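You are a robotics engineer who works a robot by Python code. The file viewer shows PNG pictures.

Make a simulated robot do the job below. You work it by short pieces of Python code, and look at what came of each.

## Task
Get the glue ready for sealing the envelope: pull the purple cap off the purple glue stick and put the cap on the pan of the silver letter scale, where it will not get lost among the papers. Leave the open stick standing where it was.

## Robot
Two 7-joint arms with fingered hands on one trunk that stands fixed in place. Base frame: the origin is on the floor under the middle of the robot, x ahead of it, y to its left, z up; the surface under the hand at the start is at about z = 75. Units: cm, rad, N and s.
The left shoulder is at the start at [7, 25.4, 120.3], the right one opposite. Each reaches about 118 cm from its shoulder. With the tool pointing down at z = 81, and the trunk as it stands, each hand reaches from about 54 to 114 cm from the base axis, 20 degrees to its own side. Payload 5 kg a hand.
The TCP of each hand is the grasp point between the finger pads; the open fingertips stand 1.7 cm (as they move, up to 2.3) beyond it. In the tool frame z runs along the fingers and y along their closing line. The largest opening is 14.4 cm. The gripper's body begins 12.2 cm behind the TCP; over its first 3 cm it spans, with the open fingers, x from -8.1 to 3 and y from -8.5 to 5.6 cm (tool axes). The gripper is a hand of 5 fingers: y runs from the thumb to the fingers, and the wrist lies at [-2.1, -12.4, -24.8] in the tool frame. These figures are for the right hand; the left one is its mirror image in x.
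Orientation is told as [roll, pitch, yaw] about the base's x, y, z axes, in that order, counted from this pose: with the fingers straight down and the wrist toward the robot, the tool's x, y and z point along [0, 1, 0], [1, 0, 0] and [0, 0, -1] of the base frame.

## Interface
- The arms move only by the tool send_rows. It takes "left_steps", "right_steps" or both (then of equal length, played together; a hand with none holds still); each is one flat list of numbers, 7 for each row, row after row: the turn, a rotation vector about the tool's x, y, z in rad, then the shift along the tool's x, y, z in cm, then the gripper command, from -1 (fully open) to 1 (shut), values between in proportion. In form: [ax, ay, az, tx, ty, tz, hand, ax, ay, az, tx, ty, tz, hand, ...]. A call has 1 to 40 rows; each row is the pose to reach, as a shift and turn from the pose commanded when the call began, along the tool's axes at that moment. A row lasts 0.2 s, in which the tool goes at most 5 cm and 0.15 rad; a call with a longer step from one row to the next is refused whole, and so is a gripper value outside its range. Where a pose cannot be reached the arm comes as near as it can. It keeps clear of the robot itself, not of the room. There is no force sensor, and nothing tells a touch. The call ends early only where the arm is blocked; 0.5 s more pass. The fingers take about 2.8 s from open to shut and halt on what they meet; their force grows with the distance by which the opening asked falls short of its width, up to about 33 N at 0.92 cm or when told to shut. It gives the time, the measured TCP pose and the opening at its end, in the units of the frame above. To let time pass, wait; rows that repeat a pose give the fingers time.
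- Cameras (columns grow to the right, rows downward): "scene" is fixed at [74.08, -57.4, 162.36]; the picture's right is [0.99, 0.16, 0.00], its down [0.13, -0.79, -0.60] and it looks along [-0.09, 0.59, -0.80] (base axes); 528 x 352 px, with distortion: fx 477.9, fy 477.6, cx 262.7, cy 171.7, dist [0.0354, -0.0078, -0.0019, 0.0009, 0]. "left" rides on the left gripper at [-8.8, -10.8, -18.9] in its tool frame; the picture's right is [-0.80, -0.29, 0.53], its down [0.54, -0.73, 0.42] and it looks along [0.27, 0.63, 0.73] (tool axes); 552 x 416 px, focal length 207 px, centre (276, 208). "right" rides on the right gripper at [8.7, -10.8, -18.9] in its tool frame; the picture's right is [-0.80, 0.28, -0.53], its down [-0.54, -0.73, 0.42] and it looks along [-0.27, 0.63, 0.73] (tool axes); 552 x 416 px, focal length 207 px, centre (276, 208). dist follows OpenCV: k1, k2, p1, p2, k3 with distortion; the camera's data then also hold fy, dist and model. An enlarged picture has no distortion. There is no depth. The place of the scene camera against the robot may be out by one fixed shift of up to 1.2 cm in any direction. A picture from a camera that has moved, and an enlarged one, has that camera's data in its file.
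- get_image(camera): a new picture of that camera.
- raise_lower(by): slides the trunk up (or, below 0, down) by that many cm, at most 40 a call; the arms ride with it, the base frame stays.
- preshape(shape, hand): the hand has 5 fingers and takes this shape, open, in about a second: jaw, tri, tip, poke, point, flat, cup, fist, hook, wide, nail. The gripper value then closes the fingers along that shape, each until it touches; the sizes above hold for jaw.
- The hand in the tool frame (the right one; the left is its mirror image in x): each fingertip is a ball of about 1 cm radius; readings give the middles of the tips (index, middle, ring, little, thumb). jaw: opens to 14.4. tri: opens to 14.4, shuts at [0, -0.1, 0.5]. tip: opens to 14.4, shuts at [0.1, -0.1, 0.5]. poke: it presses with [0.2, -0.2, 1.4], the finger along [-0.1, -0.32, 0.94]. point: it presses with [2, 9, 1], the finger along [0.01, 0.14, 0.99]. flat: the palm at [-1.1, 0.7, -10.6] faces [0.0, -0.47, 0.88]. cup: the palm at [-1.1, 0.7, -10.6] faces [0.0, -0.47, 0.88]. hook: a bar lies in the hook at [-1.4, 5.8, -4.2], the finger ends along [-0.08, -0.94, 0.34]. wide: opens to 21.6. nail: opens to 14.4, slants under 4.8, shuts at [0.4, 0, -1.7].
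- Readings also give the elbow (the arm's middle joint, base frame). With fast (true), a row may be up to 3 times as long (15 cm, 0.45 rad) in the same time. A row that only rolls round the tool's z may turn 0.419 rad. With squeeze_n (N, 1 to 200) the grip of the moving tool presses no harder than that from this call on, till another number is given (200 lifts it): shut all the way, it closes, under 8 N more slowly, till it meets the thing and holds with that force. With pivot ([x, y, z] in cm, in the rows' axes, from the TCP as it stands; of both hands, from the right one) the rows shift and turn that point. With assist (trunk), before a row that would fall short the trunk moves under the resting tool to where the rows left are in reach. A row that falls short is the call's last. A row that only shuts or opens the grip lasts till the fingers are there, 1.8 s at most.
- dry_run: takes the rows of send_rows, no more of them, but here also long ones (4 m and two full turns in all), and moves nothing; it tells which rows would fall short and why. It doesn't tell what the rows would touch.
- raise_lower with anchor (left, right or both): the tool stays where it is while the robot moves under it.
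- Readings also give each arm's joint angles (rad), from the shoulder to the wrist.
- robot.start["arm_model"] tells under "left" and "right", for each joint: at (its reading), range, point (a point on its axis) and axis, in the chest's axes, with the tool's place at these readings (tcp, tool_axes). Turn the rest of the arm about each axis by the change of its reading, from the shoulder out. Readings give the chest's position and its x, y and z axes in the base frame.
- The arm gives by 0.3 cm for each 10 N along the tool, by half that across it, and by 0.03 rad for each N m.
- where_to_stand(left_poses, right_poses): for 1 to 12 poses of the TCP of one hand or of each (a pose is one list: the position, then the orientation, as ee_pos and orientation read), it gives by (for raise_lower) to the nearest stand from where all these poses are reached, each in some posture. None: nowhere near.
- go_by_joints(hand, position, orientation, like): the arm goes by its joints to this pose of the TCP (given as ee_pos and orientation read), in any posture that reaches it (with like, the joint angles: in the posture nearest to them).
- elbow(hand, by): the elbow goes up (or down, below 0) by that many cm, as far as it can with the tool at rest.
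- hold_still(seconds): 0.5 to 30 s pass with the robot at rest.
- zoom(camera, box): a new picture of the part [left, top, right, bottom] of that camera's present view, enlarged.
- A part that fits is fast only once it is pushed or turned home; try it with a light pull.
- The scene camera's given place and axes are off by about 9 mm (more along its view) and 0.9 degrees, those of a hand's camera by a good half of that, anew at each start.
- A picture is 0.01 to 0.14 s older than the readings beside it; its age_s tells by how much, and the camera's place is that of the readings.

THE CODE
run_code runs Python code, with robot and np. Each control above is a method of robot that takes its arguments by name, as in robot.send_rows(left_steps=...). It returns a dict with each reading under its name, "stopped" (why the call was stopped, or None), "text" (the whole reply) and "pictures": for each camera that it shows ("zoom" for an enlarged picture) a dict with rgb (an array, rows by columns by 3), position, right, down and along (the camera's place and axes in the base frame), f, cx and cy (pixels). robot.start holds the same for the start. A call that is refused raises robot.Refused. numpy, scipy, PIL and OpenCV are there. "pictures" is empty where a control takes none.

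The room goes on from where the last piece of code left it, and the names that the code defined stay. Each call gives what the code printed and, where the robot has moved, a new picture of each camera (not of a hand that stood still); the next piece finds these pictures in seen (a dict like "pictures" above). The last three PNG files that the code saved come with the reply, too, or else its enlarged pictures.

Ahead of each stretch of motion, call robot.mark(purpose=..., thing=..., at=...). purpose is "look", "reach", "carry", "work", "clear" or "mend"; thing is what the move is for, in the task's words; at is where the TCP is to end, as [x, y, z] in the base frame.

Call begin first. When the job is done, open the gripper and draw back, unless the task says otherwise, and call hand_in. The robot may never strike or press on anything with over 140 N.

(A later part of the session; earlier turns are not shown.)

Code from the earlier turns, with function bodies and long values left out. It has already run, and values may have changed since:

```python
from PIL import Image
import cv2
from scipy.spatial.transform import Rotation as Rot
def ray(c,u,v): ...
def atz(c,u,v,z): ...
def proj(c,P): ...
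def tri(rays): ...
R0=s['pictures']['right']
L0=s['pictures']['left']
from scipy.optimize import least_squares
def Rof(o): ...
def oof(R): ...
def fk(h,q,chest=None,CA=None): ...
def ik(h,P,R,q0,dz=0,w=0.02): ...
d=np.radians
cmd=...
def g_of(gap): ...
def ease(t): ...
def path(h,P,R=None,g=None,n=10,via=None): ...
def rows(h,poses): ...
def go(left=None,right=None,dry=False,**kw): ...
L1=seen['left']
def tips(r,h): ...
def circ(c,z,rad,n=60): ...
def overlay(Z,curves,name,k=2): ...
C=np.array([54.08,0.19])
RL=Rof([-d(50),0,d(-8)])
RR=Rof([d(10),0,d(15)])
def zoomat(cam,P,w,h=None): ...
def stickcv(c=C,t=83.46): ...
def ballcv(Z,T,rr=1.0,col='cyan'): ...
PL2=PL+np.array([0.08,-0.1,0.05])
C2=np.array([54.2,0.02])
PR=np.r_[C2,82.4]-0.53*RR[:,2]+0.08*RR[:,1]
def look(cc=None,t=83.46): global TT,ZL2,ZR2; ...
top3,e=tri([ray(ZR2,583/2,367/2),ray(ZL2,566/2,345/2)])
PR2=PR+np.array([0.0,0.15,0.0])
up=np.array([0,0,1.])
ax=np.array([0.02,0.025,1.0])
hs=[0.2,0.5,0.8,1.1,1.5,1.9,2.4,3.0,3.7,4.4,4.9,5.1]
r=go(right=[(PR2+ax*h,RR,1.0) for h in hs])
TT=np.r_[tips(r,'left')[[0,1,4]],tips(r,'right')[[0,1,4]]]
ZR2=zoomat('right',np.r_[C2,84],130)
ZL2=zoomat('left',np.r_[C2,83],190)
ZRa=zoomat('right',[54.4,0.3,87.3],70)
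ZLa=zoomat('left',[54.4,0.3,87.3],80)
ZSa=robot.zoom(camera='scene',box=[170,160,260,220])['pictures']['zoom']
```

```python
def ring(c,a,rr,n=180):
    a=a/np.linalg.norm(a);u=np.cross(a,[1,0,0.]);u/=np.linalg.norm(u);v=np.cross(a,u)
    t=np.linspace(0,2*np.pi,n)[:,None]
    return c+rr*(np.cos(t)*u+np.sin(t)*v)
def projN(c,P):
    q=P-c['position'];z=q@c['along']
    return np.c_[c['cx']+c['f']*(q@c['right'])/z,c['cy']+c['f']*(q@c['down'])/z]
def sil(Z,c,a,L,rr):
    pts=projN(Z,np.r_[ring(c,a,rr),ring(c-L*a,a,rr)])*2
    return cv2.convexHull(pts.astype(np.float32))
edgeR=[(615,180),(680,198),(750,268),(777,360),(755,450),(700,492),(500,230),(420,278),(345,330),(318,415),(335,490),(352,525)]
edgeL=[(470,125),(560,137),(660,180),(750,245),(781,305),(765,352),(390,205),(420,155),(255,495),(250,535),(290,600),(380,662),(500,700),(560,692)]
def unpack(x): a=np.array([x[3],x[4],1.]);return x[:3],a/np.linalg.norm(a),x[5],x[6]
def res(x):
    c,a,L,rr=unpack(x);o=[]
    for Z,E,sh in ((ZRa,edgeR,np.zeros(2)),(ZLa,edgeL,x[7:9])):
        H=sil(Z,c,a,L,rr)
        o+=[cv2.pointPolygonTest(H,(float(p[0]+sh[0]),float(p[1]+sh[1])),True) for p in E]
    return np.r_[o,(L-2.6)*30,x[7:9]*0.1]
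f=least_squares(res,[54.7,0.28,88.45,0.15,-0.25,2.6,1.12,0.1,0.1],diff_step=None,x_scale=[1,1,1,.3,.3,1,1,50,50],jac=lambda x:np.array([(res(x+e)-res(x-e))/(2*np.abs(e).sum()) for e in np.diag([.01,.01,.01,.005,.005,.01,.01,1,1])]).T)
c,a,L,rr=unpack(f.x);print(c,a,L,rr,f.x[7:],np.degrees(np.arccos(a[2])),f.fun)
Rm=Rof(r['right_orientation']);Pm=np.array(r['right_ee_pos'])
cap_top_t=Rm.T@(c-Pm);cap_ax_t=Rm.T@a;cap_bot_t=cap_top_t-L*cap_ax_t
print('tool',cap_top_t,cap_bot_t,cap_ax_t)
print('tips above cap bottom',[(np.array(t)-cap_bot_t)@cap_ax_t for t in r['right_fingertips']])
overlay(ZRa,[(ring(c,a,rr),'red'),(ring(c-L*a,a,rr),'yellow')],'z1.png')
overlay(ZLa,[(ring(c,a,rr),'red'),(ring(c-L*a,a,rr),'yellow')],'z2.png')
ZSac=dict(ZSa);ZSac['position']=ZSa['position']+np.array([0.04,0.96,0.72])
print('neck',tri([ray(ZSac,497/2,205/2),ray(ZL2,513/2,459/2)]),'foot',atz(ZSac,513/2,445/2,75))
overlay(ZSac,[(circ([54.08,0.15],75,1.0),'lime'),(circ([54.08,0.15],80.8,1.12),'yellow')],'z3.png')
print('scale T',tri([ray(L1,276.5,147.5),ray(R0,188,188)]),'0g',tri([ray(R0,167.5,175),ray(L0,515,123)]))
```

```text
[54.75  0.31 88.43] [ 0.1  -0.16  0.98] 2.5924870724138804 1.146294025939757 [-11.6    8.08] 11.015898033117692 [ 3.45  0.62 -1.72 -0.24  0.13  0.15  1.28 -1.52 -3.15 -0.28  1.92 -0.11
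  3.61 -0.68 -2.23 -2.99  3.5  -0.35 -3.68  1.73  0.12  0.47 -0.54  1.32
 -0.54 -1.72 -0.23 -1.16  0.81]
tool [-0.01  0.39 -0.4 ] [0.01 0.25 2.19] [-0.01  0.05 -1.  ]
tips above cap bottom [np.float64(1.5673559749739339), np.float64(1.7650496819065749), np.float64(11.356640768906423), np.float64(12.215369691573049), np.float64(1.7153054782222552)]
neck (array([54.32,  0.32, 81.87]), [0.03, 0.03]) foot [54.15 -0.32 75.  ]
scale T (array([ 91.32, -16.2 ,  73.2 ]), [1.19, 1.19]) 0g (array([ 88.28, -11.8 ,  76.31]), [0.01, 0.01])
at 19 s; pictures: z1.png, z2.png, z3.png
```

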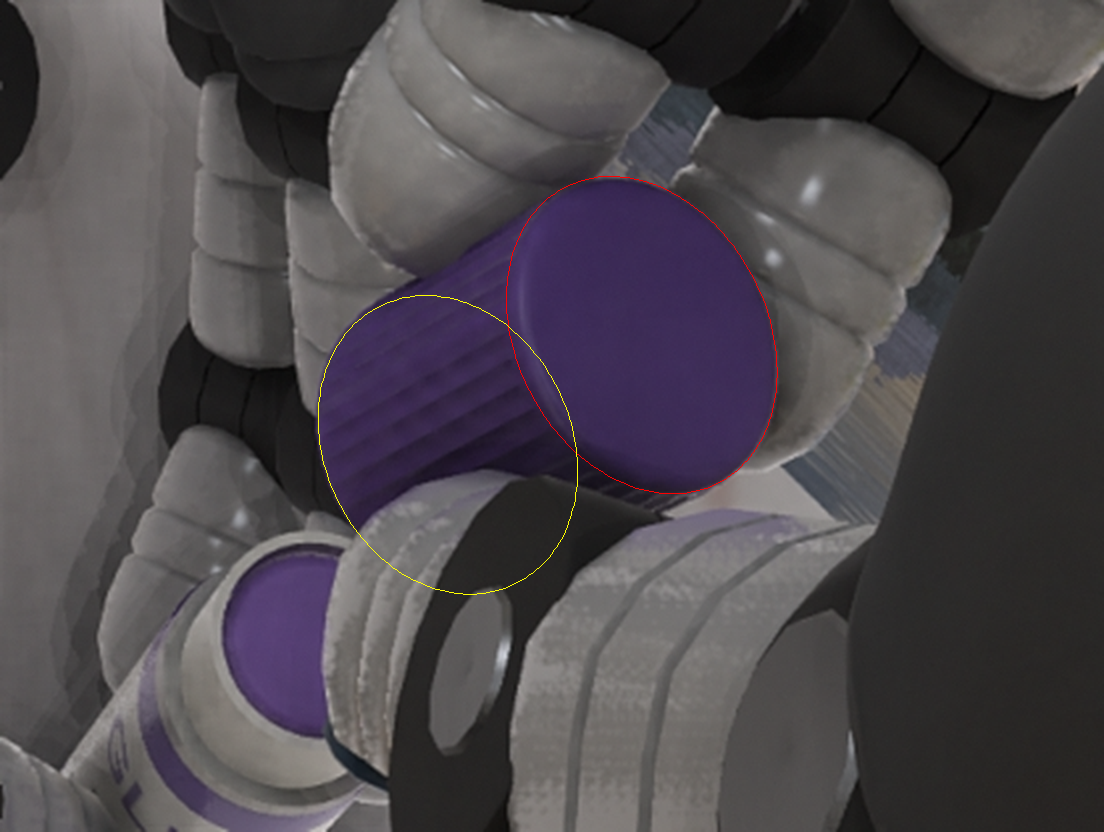

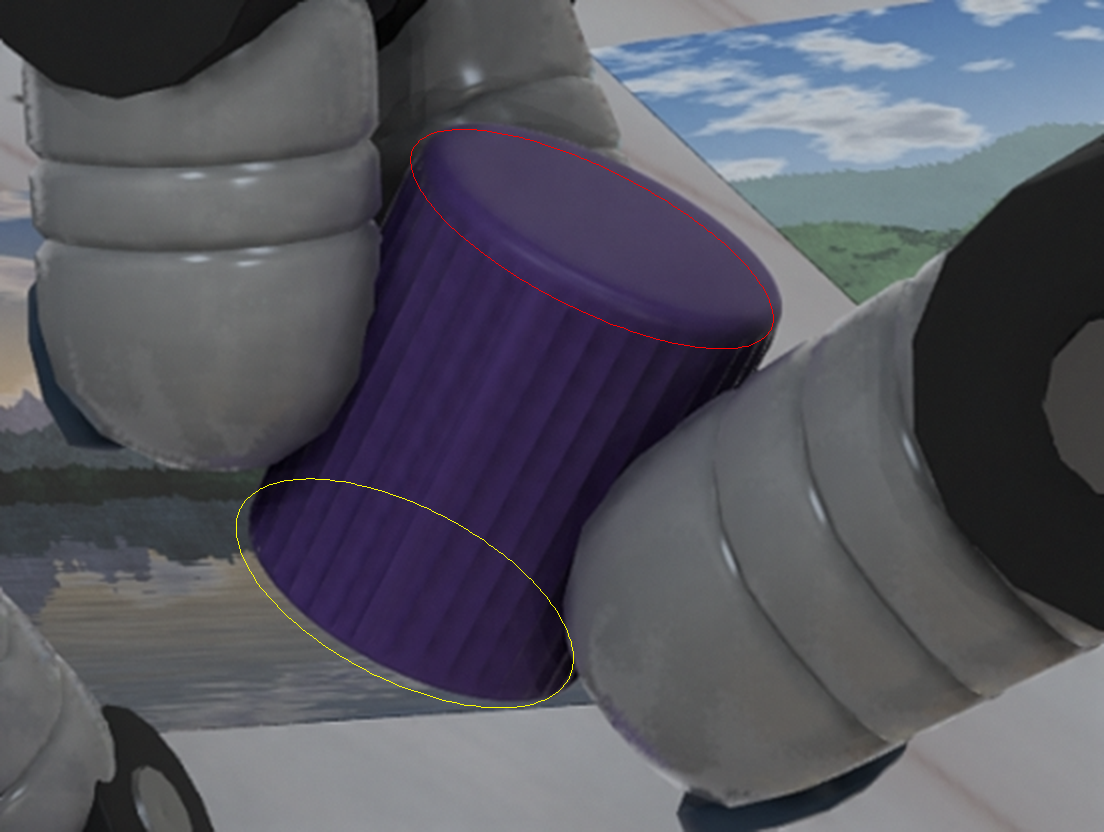

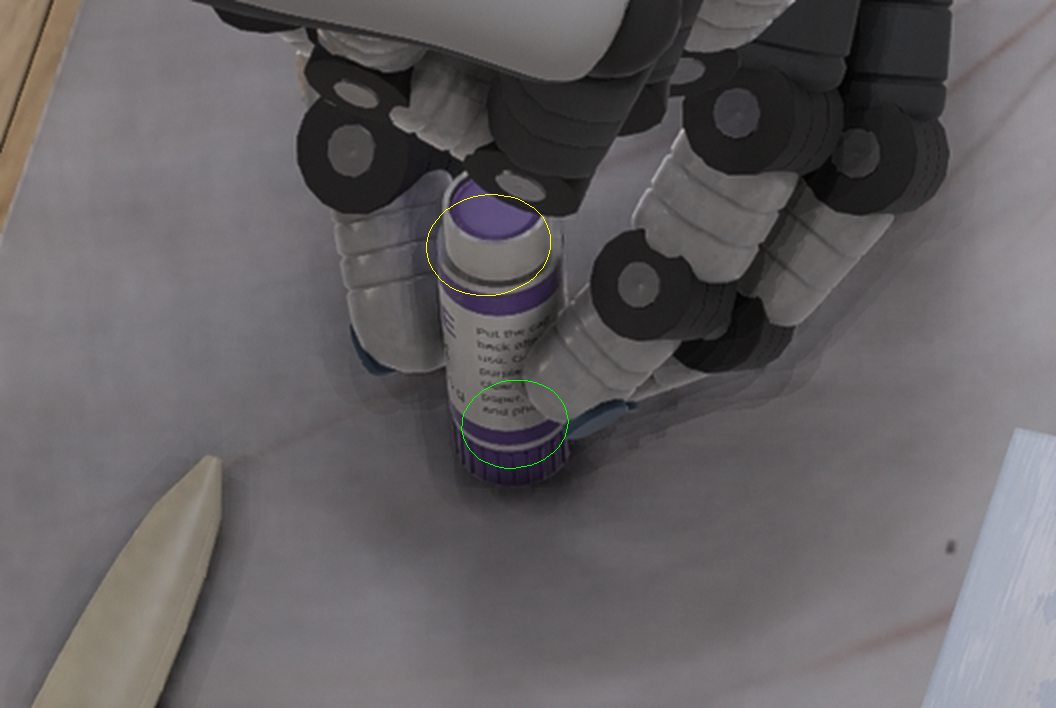

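```python
for p in [(131,161),(181,116),(230,152),(192,200)]: print(atz(R0,*p,76.4))
Rb=Rof([0,0,d(10)])
v=Rb@cap_ax_t;k=np.cross(v,up);RP=Rot.from_rotvec(k/np.linalg.norm(k)*np.arcsin(np.linalg.norm(k))).as_matrix()@Rb
print(oof(RP),RP@cap_ax_t)
G=np.array([97.3,-12.3,76.4])
PP=G-RP@cap_bot_t;hov=PP+3*up;print(PP)
pr=path('right',hov,RP,1.0,n=20,via=[[60,-8,95],[97,-12.3,92]])
pl=[(PL2,RL,g_of(x)) for x in (2.0,2.8,3.8,4.8,5.8,6.2)]
save=cmd['left'];cmd['left']=list(pl[-1])
PLend=np.array([57,15,93.])
pl+=path('left',PLend,RL,g_of(8),n=14,via=[PL2-10*RL[:,2]])
cmd['left']=save
print(max(np.linalg.norm(a[0]-b[0]) for a,b in zip(pr[1:],pr[:-1])))
go(left=pl,right=pr,dry=True);
```

```text
[86.23 -4.16 76.4 ]
[107.88  -3.21  76.4 ]
[107.59 -20.19  76.4 ]
[ 85.83 -19.91  76.4 ]
[-0.01 -0.05  0.17] [0. 0. 1.]
[ 96.93 -12.36  78.57]
4.607091846828088
every row is in reach
left fingertips at the last pose, as now bent (base frame): [[58.4, 13.4, 93.6], [58.5, 15.1, 91.7], [57.6, 24.3, 96.2], [57.7, 26.0, 95.4], [55.0, 14.9, 92.8]]
right fingertips at the last pose, as now bent (base frame): [[98.1, -10.8, 81.2], [98.4, -13.4, 81.3], [96.3, -16.0, 91.0], [96.4, -17.6, 91.7], [95.1, -12.7, 81.3]]
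at 19 s; pictures: scene
```

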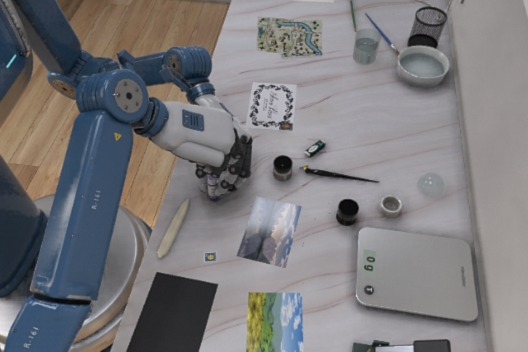

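```python
robot.mark(purpose='carry',thing='purple cap',at=[float(x) for x in hov])
r=go(left=pl,right=pr)
r5=r
Rm=Rof(r['right_orientation']);Pm=np.array(r['right_ee_pos'])
c=Pm+Rm@cap_top_t;a=Rm@cap_ax_t;print(c,a)
ZRa=zoomat('right',c-1.3*a,70)
overlay(ZRa,[(ring(c,a,rr),'red'),(ring(c-L*a,a,rr),'yellow')],'z1.png')
ZSa=robot.zoom(camera='scene',box=[170,160,260,220])['pictures']['zoom'];overlay(ZSa,[],'z2.png')
ZLb=zoomat('left',[97,-12,78],90);overlay(ZLb,[(ring(c,a,rr),'red'),(ring(c-L*a,a,rr),'yellow')],'z3.png')
```

```text
left cmd [57. 15. 93.] [-0.87  0.   -0.14] | meas [56.84, 14.81, 93.03] [-0.876, -0.006, -0.141] gap 7.9
  tips [[-1.2, 4.96, 0.7], [1.2, 4.93, 0.64], [3.45, -0.93, -7.86], [5.1, -1.13, -8.76], [-0.03, -5.09, 0.39]] 
  q [0.124, 0.421, 0.086, 2.3, 1.133, -1.449, 0.679] elbow [15.95, 44.88, 78.08]
right cmd [ 96.93 -12.36  81.57] [-0.01 -0.05  0.17] | meas [96.92, -12.13, 81.81] [-0.01, -0.058, 0.172] gap 1.14
  tips [[1.24, 1.53, 0.56], [-1.12, 1.24, 0.44], [-3.63, -0.56, -9.2], [-5.22, -0.81, -10.06], [-0.05, -1.9, 0.45]] 
  q [1.1, 0.398, -1.028, 1.225, 0.679, -1.103, 0.552] elbow [47.24, -40.64, 101.65]
t 23.6 stopped None chest [0.73, 0.11, 120.06]
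[ 97.29 -12.07  82.23] [-0.  0.  1.]
at 24 s; pictures: scene, right, left, z1.png, z2.png, z3.png
```

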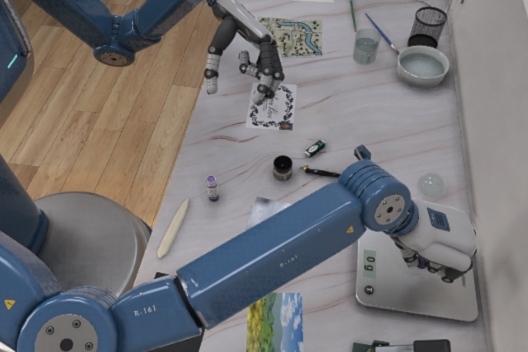

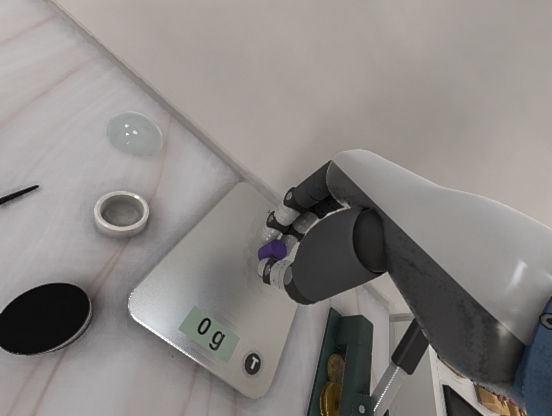

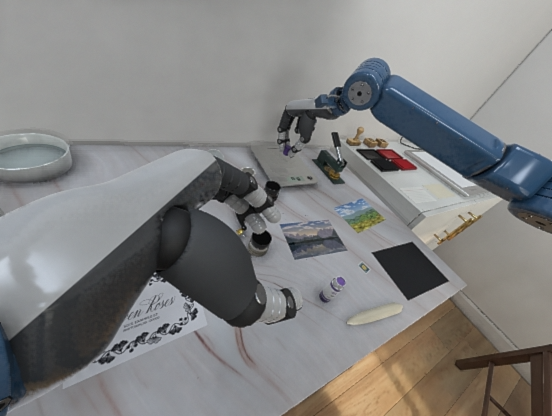

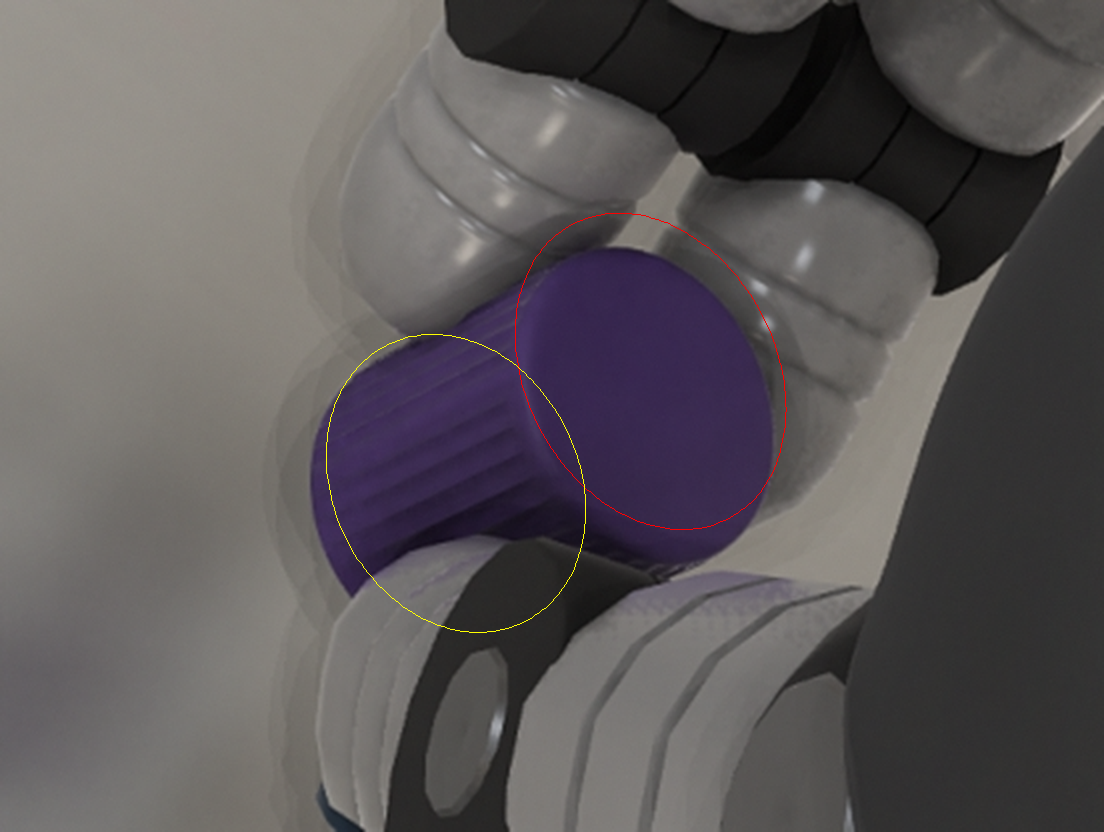

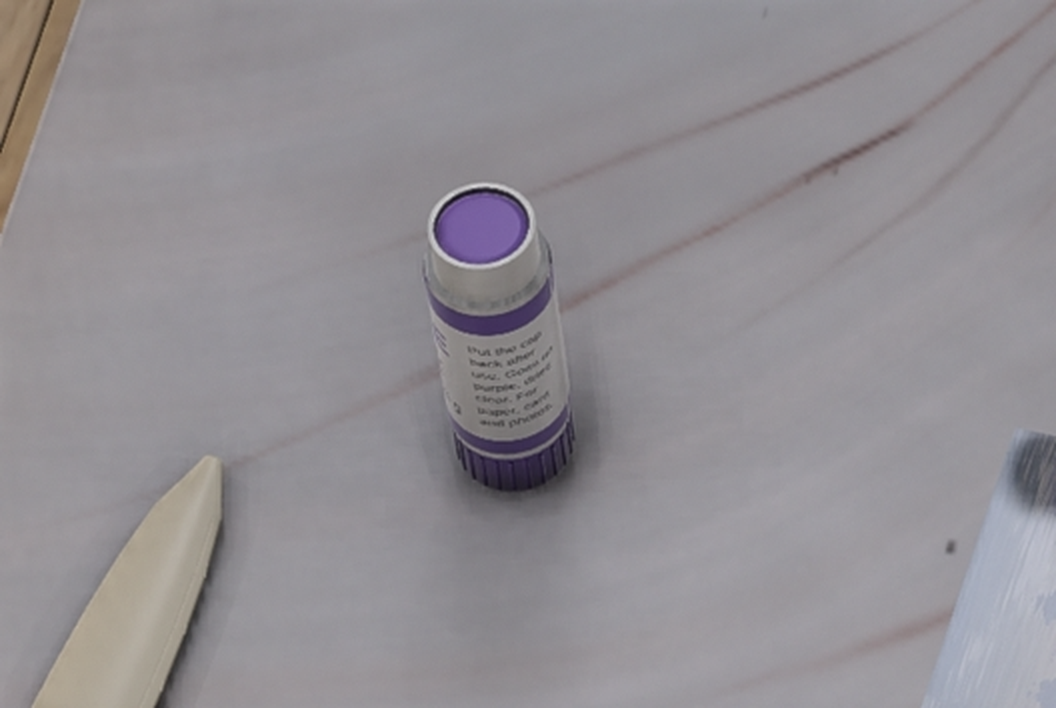

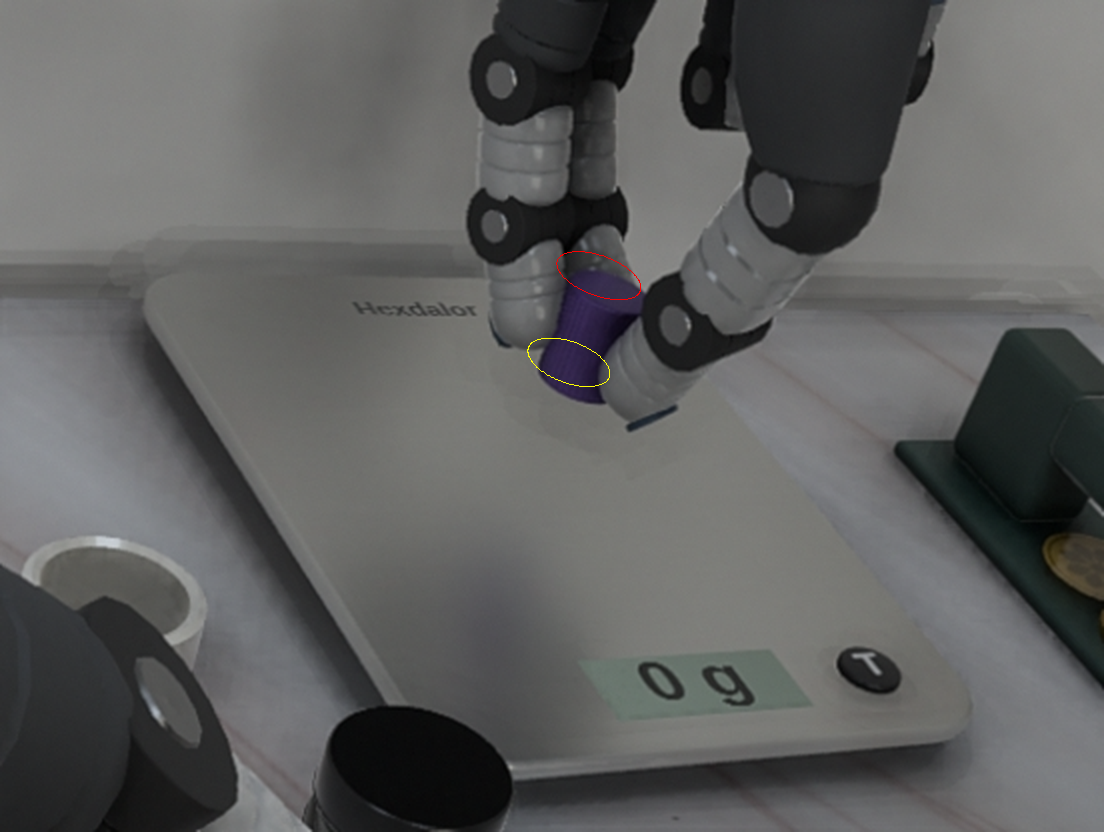

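```python
R5=seen['right'];L5=seen['left']
ZD=robot.zoom(camera='right',box=[165,295,285,385])['pictures']['zoom'];overlay(ZD,[],'z1.png')
def crop(c,box,k,name):
    Image.fromarray(c['rgb']).crop(box).resize(((box[2]-box[0])*k,(box[3]-box[1])*k),Image.BICUBIC).save(name)
crop(R0,(145,155,205,200),16,'z2.png');crop(L0,(482,90,552,145),14,'z3.png')
```

```text
at 24 s; pictures: z1.png, z2.png, z3.png
```

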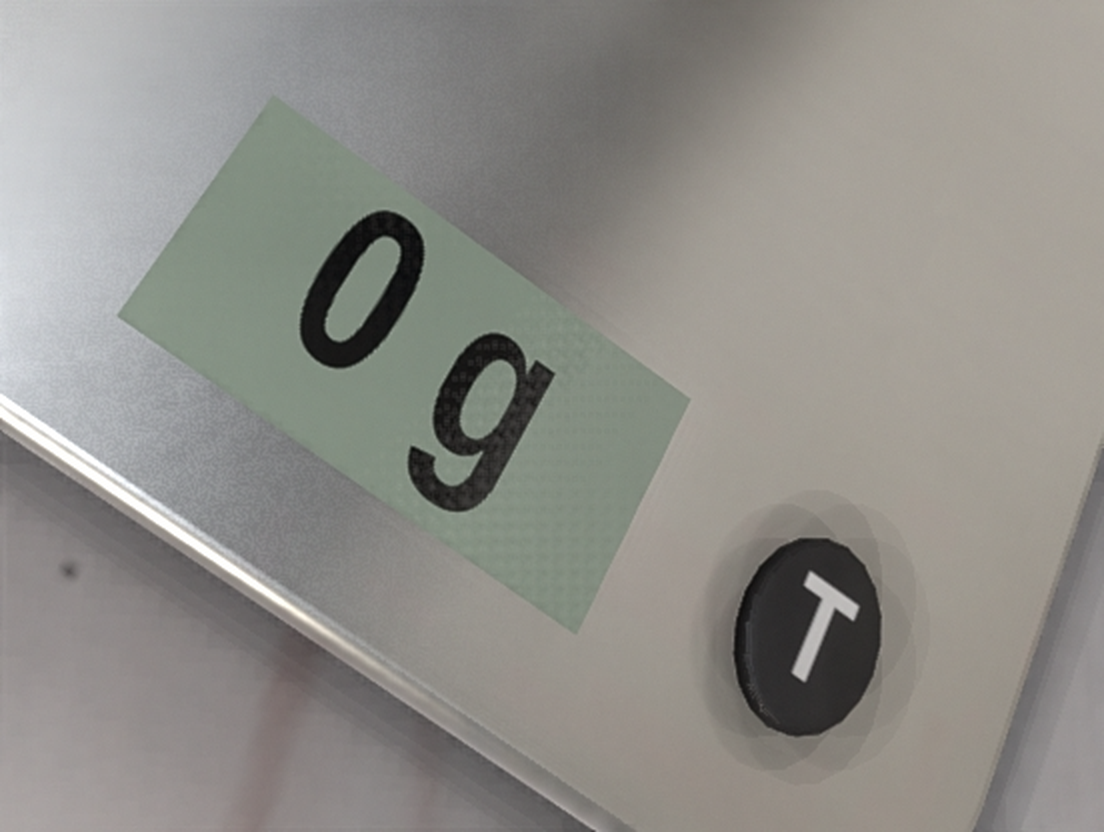

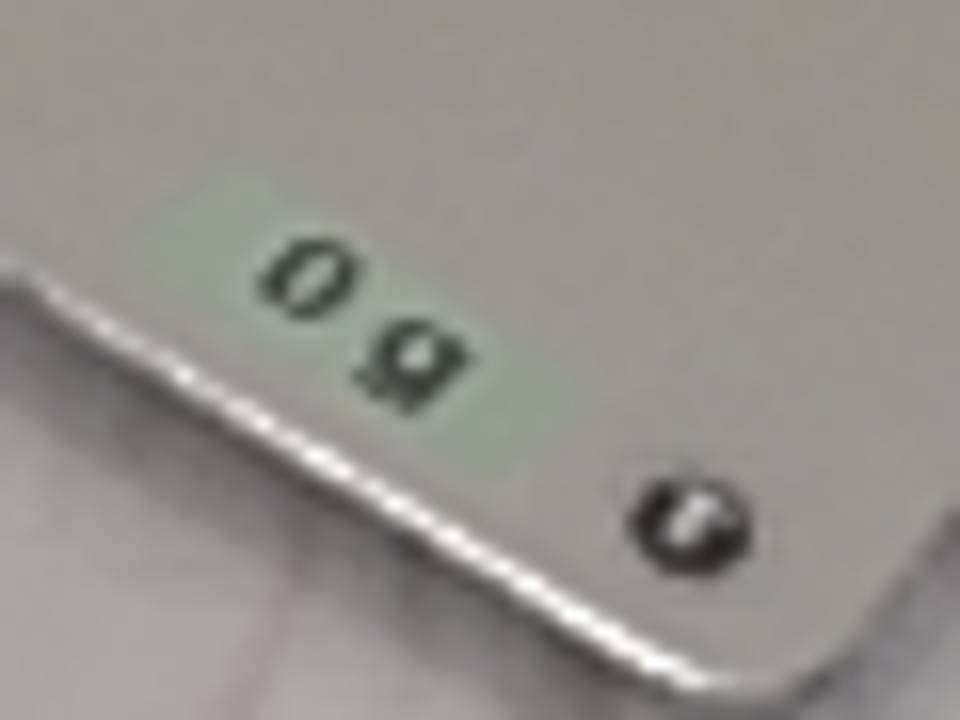

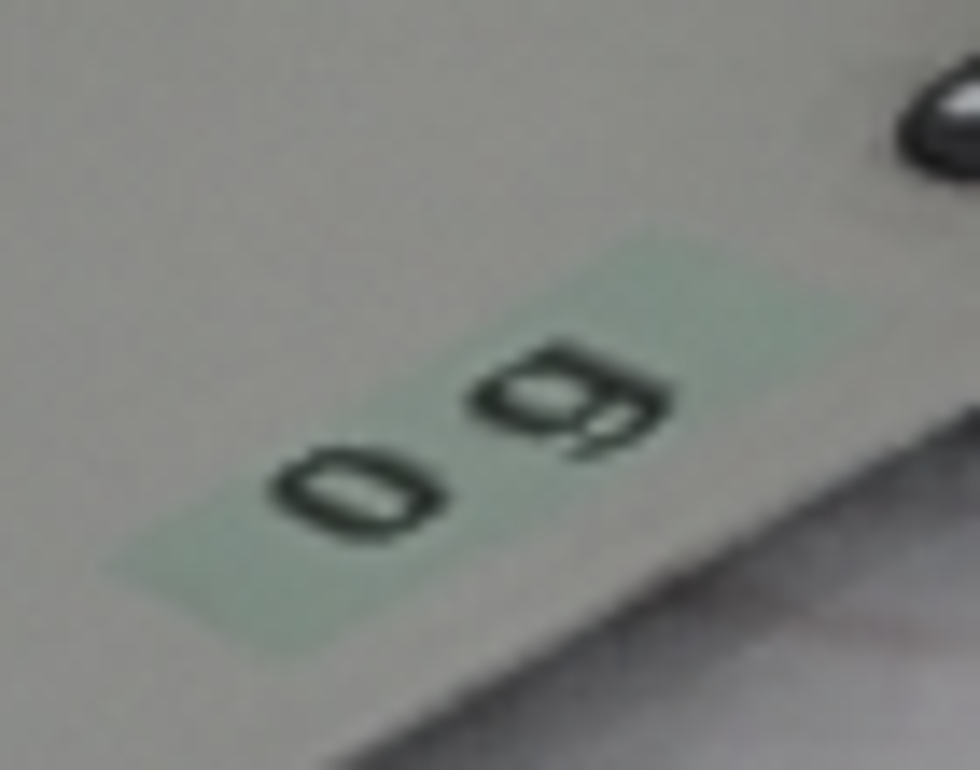

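```python
a1=ray(ZD,362/2,290/2);a2=ray(R0,145+311/16,155+279/16);a3=ray(L0,482+358/14,90+495/14);a4=ray(ZLb,661/2,681/2)
print(tri([a1,a2]),tri([a1,a3]),tri([a1,a4]),tri([a2,a3]),tri([a1,a2,a3,a4]))
# left camera corrected by where it sees the cap
o,dd=ray(ZLb,606/2,292/2);ct=c+Rm@np.array([0,-0.15,0.03]);off=ct-(o+dd*((ct-o)@dd));print(off)
print(tri([a1,(a4[0]+off,a4[1])]))
```

```text
(array([ 88.26, -10.99,  76.64]), [0.03, 0.03]) (array([ 88.45, -11.01,  76.35]), [0.13, 0.13]) (array([ 88.29, -11.24,  76.18]), [0.15, 0.15]) (array([ 88.48, -10.9 ,  76.37]), [0.06, 0.06]) (array([ 88.33, -11.04,  76.38]), [0.04, 0.13, 0.25, 0.34])
[0.21 0.1  0.22]
(array([ 88.27, -11.07,  76.55]), [0.05, 0.05])
at 24 s; pictures: none, as the robot has not moved
```

```python
PD=hov-2.95*up
robot.mark(purpose='carry',thing='purple cap',at=[float(x) for x in PD])
r=go(right=[(hov-h*up,RP,1.0) for h in (0.5,1.2,1.9,2.4,2.7,2.87,2.95)])
Rm=Rof(r['right_orientation']);Pm=np.array(r['right_ee_pos']);print(Pm+Rm@cap_bot_t)
ZLb=zoomat('left',[95,-12,77],80);overlay(ZLb,[],'z1.png')
ZRa=zoomat('right',Pm+Rm@cap_bot_t,90);overlay(ZRa,[],'z2.png')
```

```text
right cmd [ 96.93 -12.36  78.62] [-0.01 -0.05  0.17] | meas [96.94, -12.16, 78.83] [-0.01, -0.058, 0.172] gap 1.14
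  tips [[1.24, 1.53, 0.56], [-1.12, 1.24, 0.44], [-3.63, -0.56, -9.2], [-5.22, -0.81, -10.06], [-0.05, -1.9, 0.45]] 
  q [1.077, 0.393, -1.051, 1.199, 0.667, -1.056, 0.562] elbow [46.68, -40.37, 100.71]
t 25.2 stopped None chest [0.67, 0.09, 120.16]
[ 97.32 -12.11  76.66]
at 25 s; pictures: scene, right, z1.png, z2.png
```

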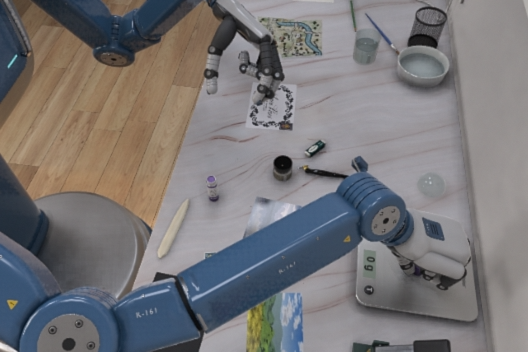

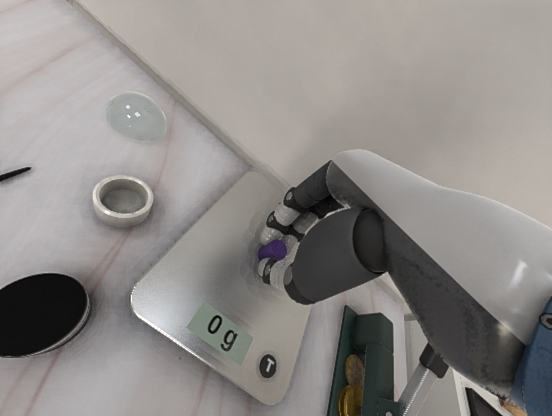

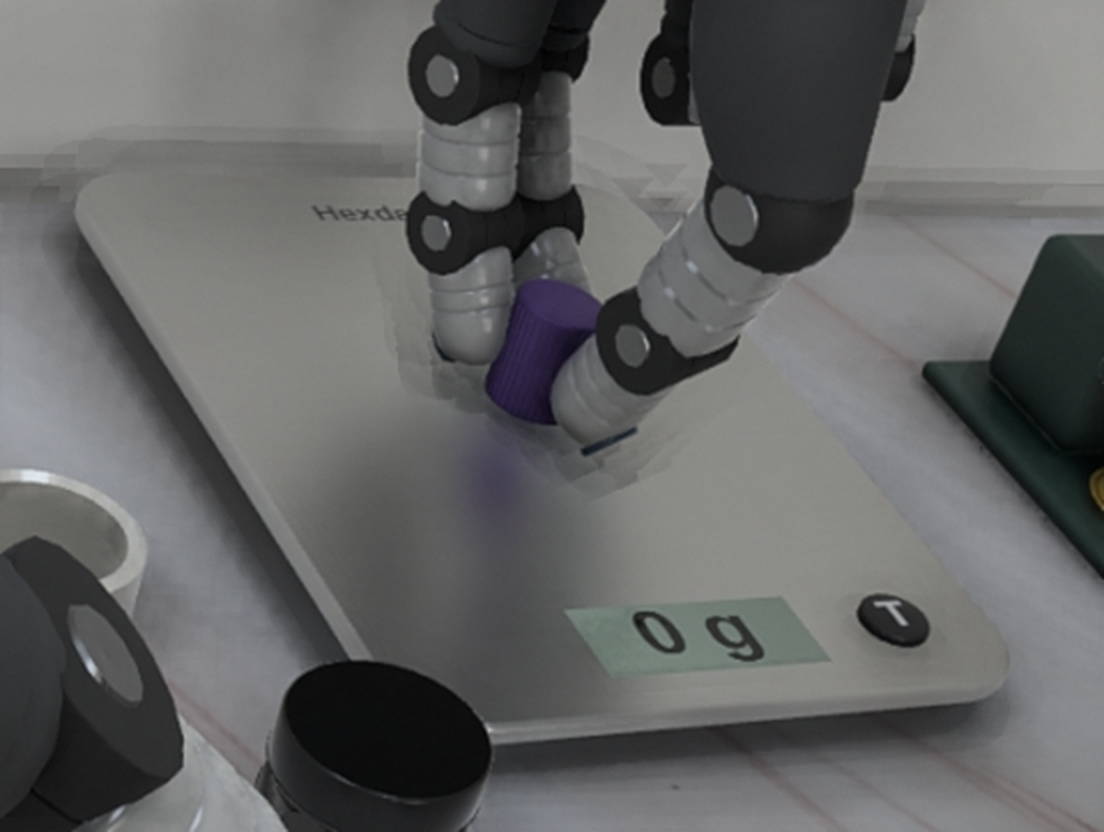

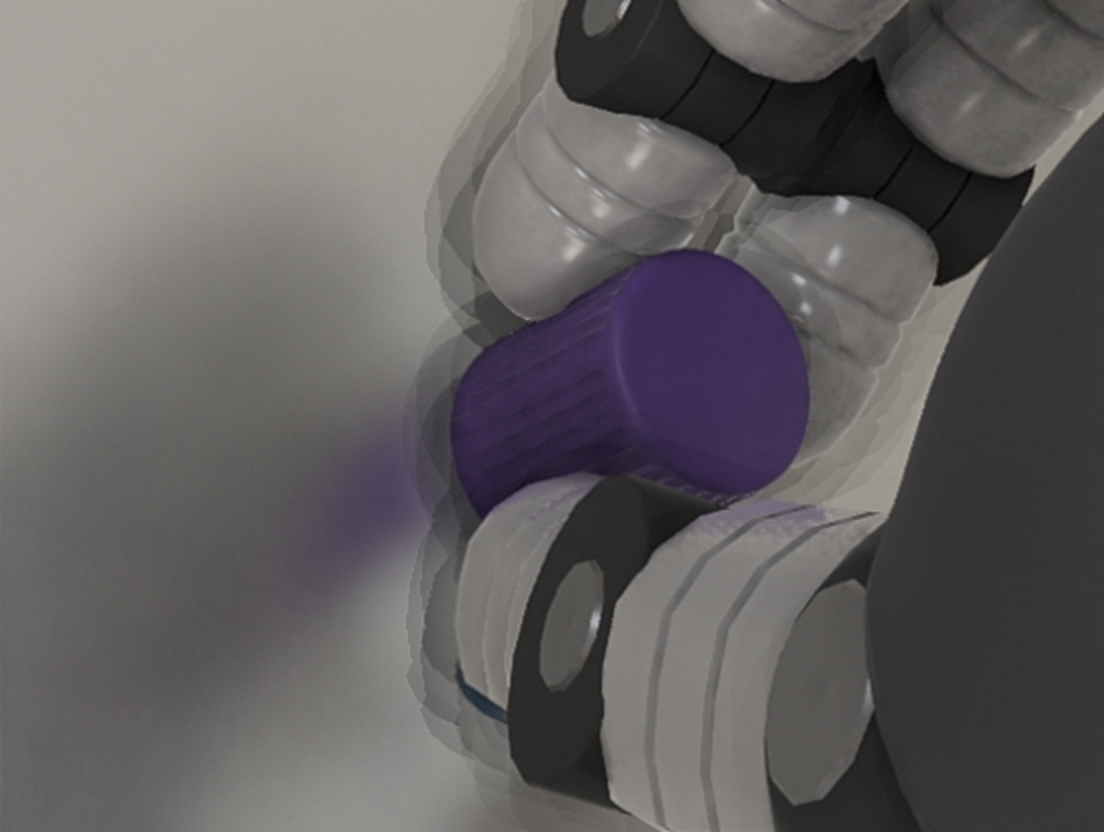

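```python
PD2=PD-0.42*up
robot.mark(purpose='carry',thing='purple cap',at=[float(x) for x in PD2])
r=go(right=[(PD-h*up,RP,1.0) for h in (0.17,0.32,0.42)])
Rm=Rof(r['right_orientation']);Pm=np.array(r['right_ee_pos']);print(Pm+Rm@cap_bot_t)
ZLb=zoomat('left',[95,-12,77],80);overlay(ZLb,[],'z1.png')
ZRa=zoomat('right',Pm+Rm@cap_bot_t,90);overlay(ZRa,[],'z2.png')
```

```text
right cmd [ 96.93 -12.36  78.2 ] [-0.01 -0.05  0.17] | meas [96.95, -12.3, 78.69] [-0.008, -0.058, 0.172] gap 1.15
  tips [[1.3, 1.49, 0.61], [-1.29, 1.26, 0.51], [-3.63, -0.56, -9.2], [-5.22, -0.81, -10.06], [-0.07, -1.8, 0.37]] 
  q [1.077, 0.389, -1.051, 1.192, 0.668, -1.052, 0.557] elbow [46.84, -40.39, 100.76]
t 26.2 stopped None chest [0.61, 0.04, 120.26]
[ 97.33 -12.24  76.52]
at 26 s; pictures: scene, z1.png, z2.png
```

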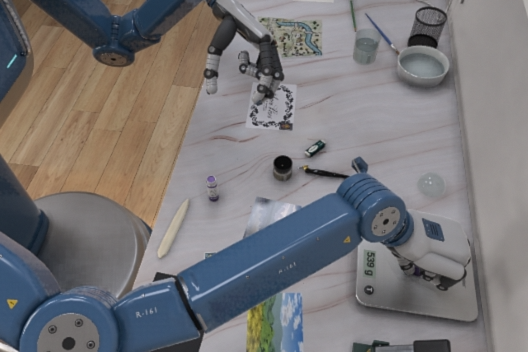

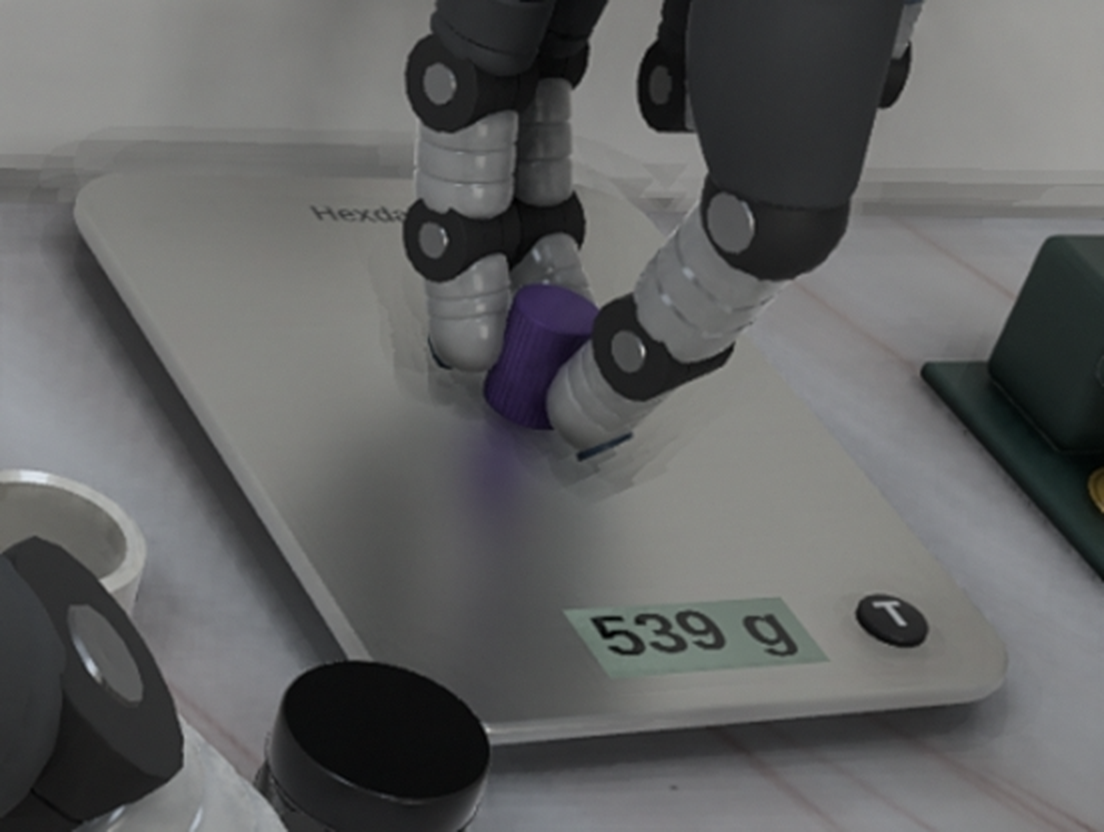

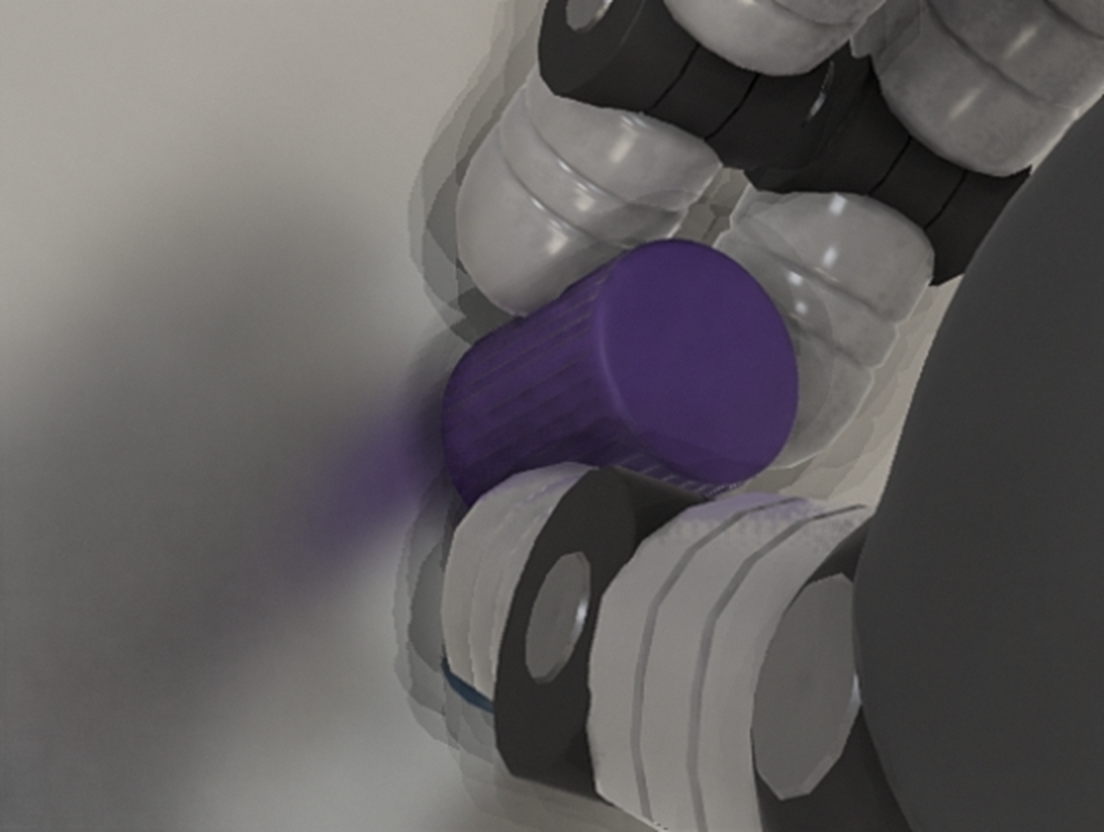

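```python
Pend=np.array([82,-24,98.])
robot.mark(purpose='clear',thing='purple cap',at=[float(x) for x in Pend])
Pq=PD2+0.2*up
pr=[(Pq,RP,g_of(x)) for x in (1.4,2.2,3.2,4.2,5.0)]
save=cmd['right'];cmd['right']=list(pr[-1])
pr+=path('right',Pend,RP,-1.0,n=14,via=[Pq+11*up,Pq+np.array([-5,-3,19])])
cmd['right']=save
for p in pr[4:11]: print(p[0],round((1-p[2])*7.2,1))
pl=[(PLend,RL,cmd['left'][2]+(-1-cmd['left'][2])*min(1,(i+1)/8)) for i in range(len(pr))]
r=go(left=pl,right=pr)
ZA=robot.zoom(camera='scene',box=[340,210,500,330])['pictures']['zoom'];overlay(ZA,[],'z1.png')
ZB=zoomat('left',[95,-12,77],80);overlay(ZB,[],'z2.png')
ZC=zoomat('left',[54.1,0,78],100);overlay(ZC,[(circ(C,75,1.0),'lime'),(circ(C,80.85,1.12),'yellow')],'z3.png')
```

```text
[ 96.93 -12.36  78.4 ] 5.0
[ 96.93 -12.36  78.88] 5.7
[ 96.89 -12.39  80.2 ] 6.3
[ 96.72 -12.49  82.16] 7.0
[ 96.34 -12.73  84.55] 7.7
[ 95.66 -13.19  87.15] 8.4
[ 94.61 -13.91  89.73] 9.0
left cmd [57. 15. 93.] [-0.87  0.   -0.14] | meas [56.9, 14.83, 93.06] [-0.875, -0.006, -0.142] gap 14.18
  tips [[-1.28, 8.22, 0.44], [1.2, 8.26, 0.71], [3.45, -0.93, -7.86], [5.1, -1.13, -8.76], [-0.07, -8.2, 0.34]] 
  q [0.126, 0.422, 0.087, 2.299, 1.134, -1.449, 0.681] elbow [15.86, 45.11, 78.46]
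right cmd [ 82. -24.  98.] [-0.01 -0.05  0.17] | meas [81.92, -23.94, 98.22] [-0.008, -0.058, 0.172] gap 13.8
  tips [[1.16, 7.63, 0.62], [-1.21, 8.24, 0.62], [-3.61, -0.91, -7.79], [-5.24, -1.07, -8.74], [-0.01, -8.34, 0.34]] 
  q [1.119, 0.789, -0.897, 1.813, 0.883, -1.405, 0.639] elbow [39.47, -56.62, 106.62]
t 33.4 stopped None chest [0.62, -0.03, 120.06]
at 33 s; pictures: scene, right, left, z1.png, z2.png, z3.png
```

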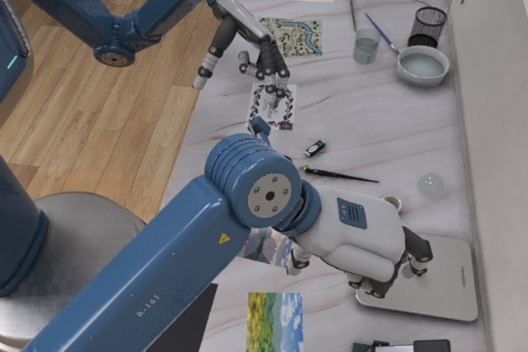

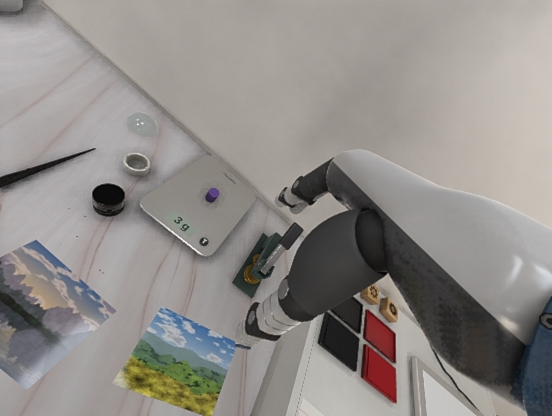

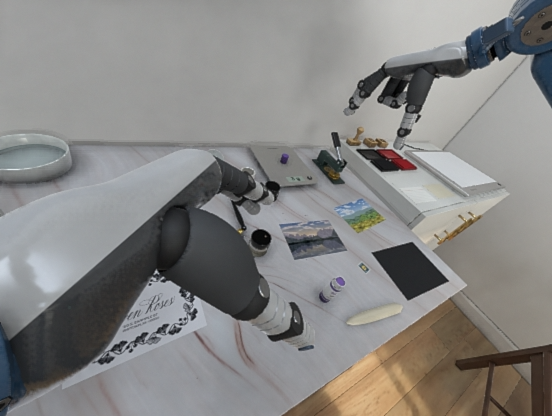

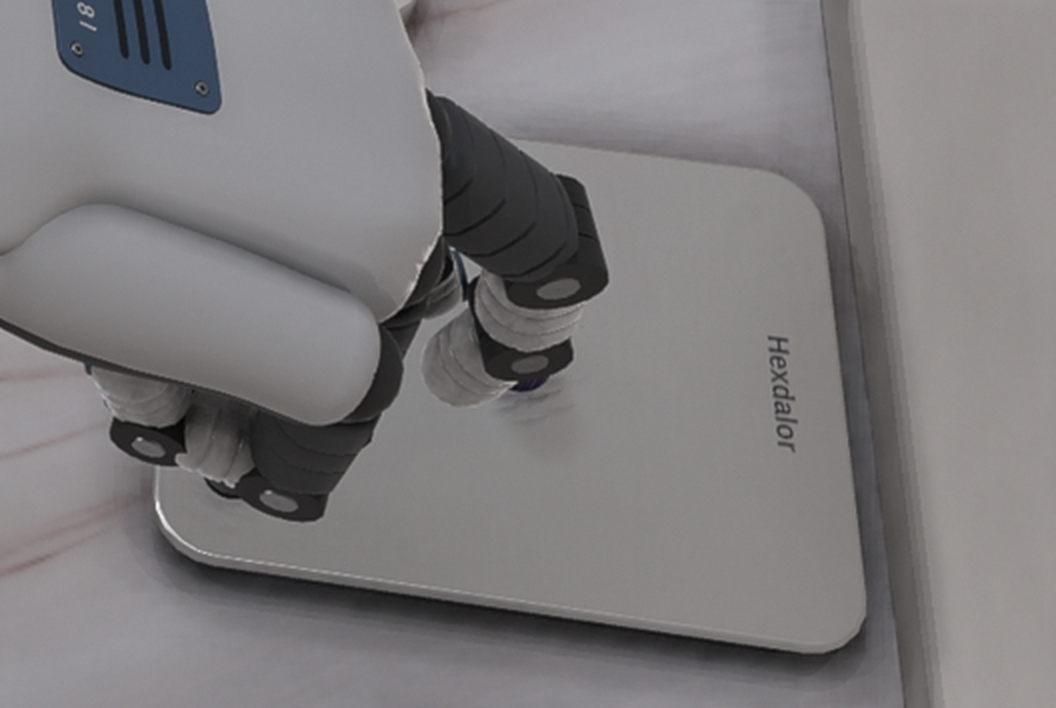

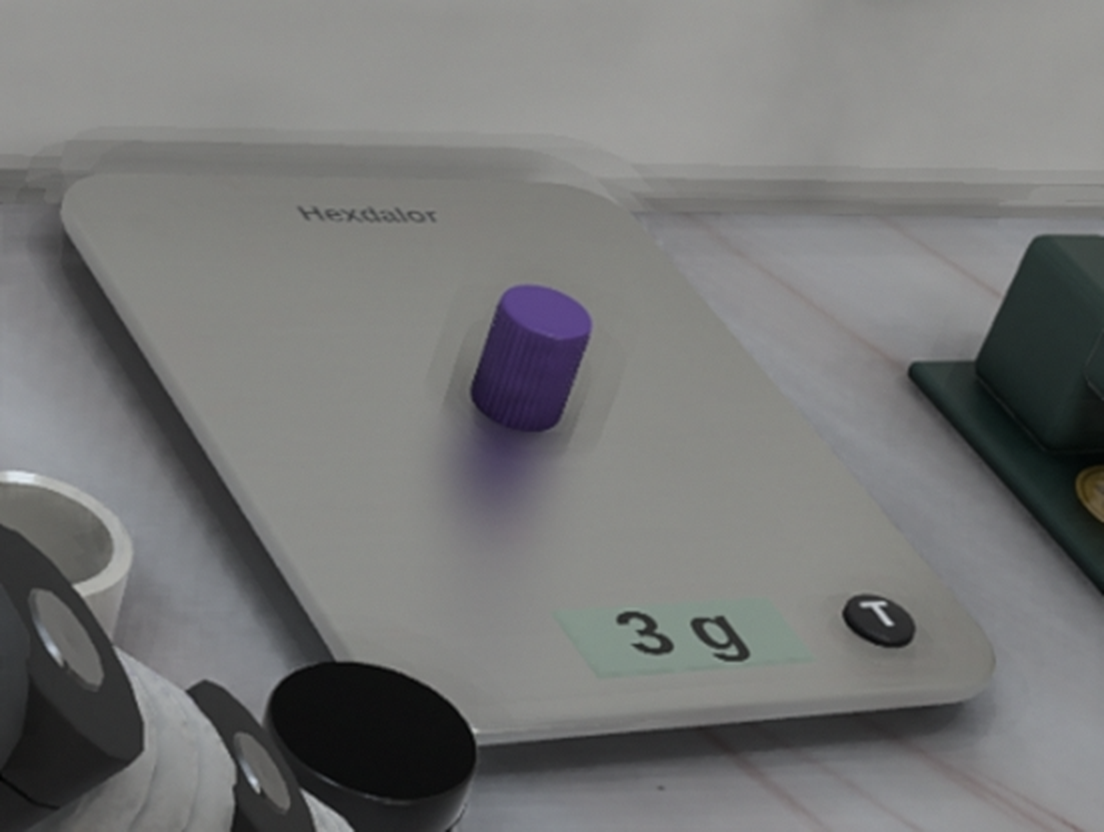

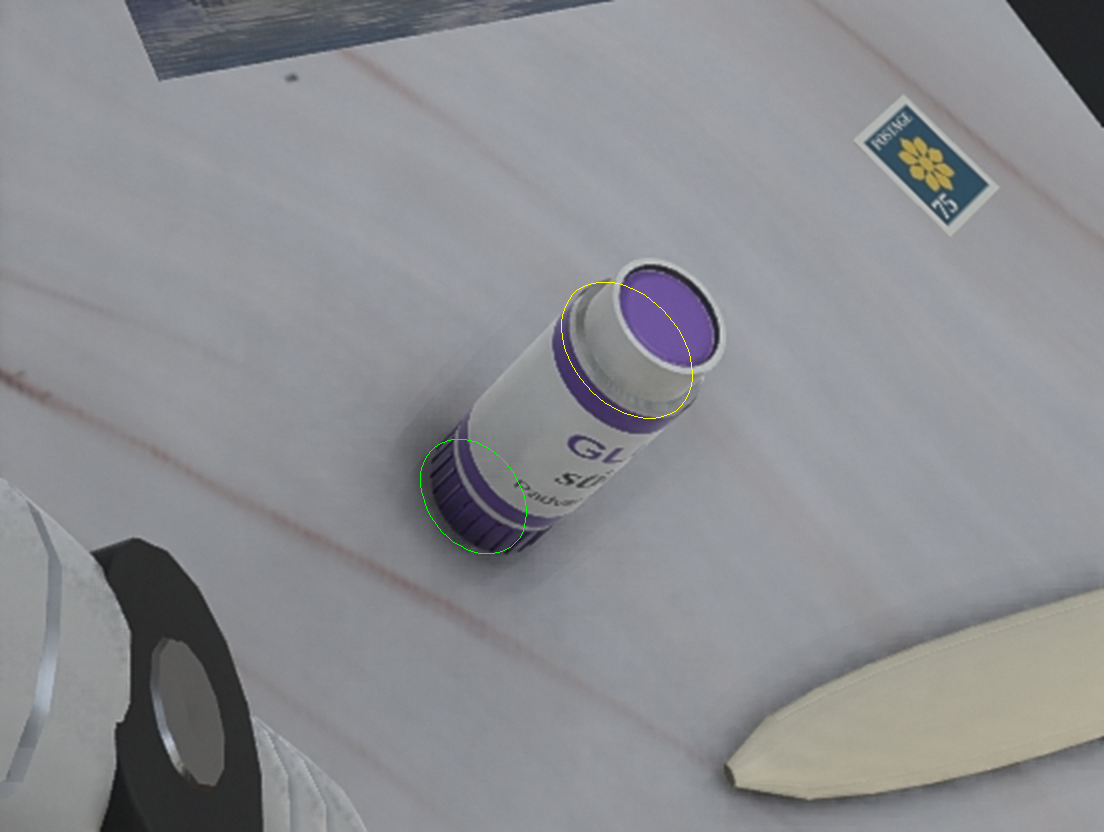

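Request:
hand_in()

```text
Handed in.
```

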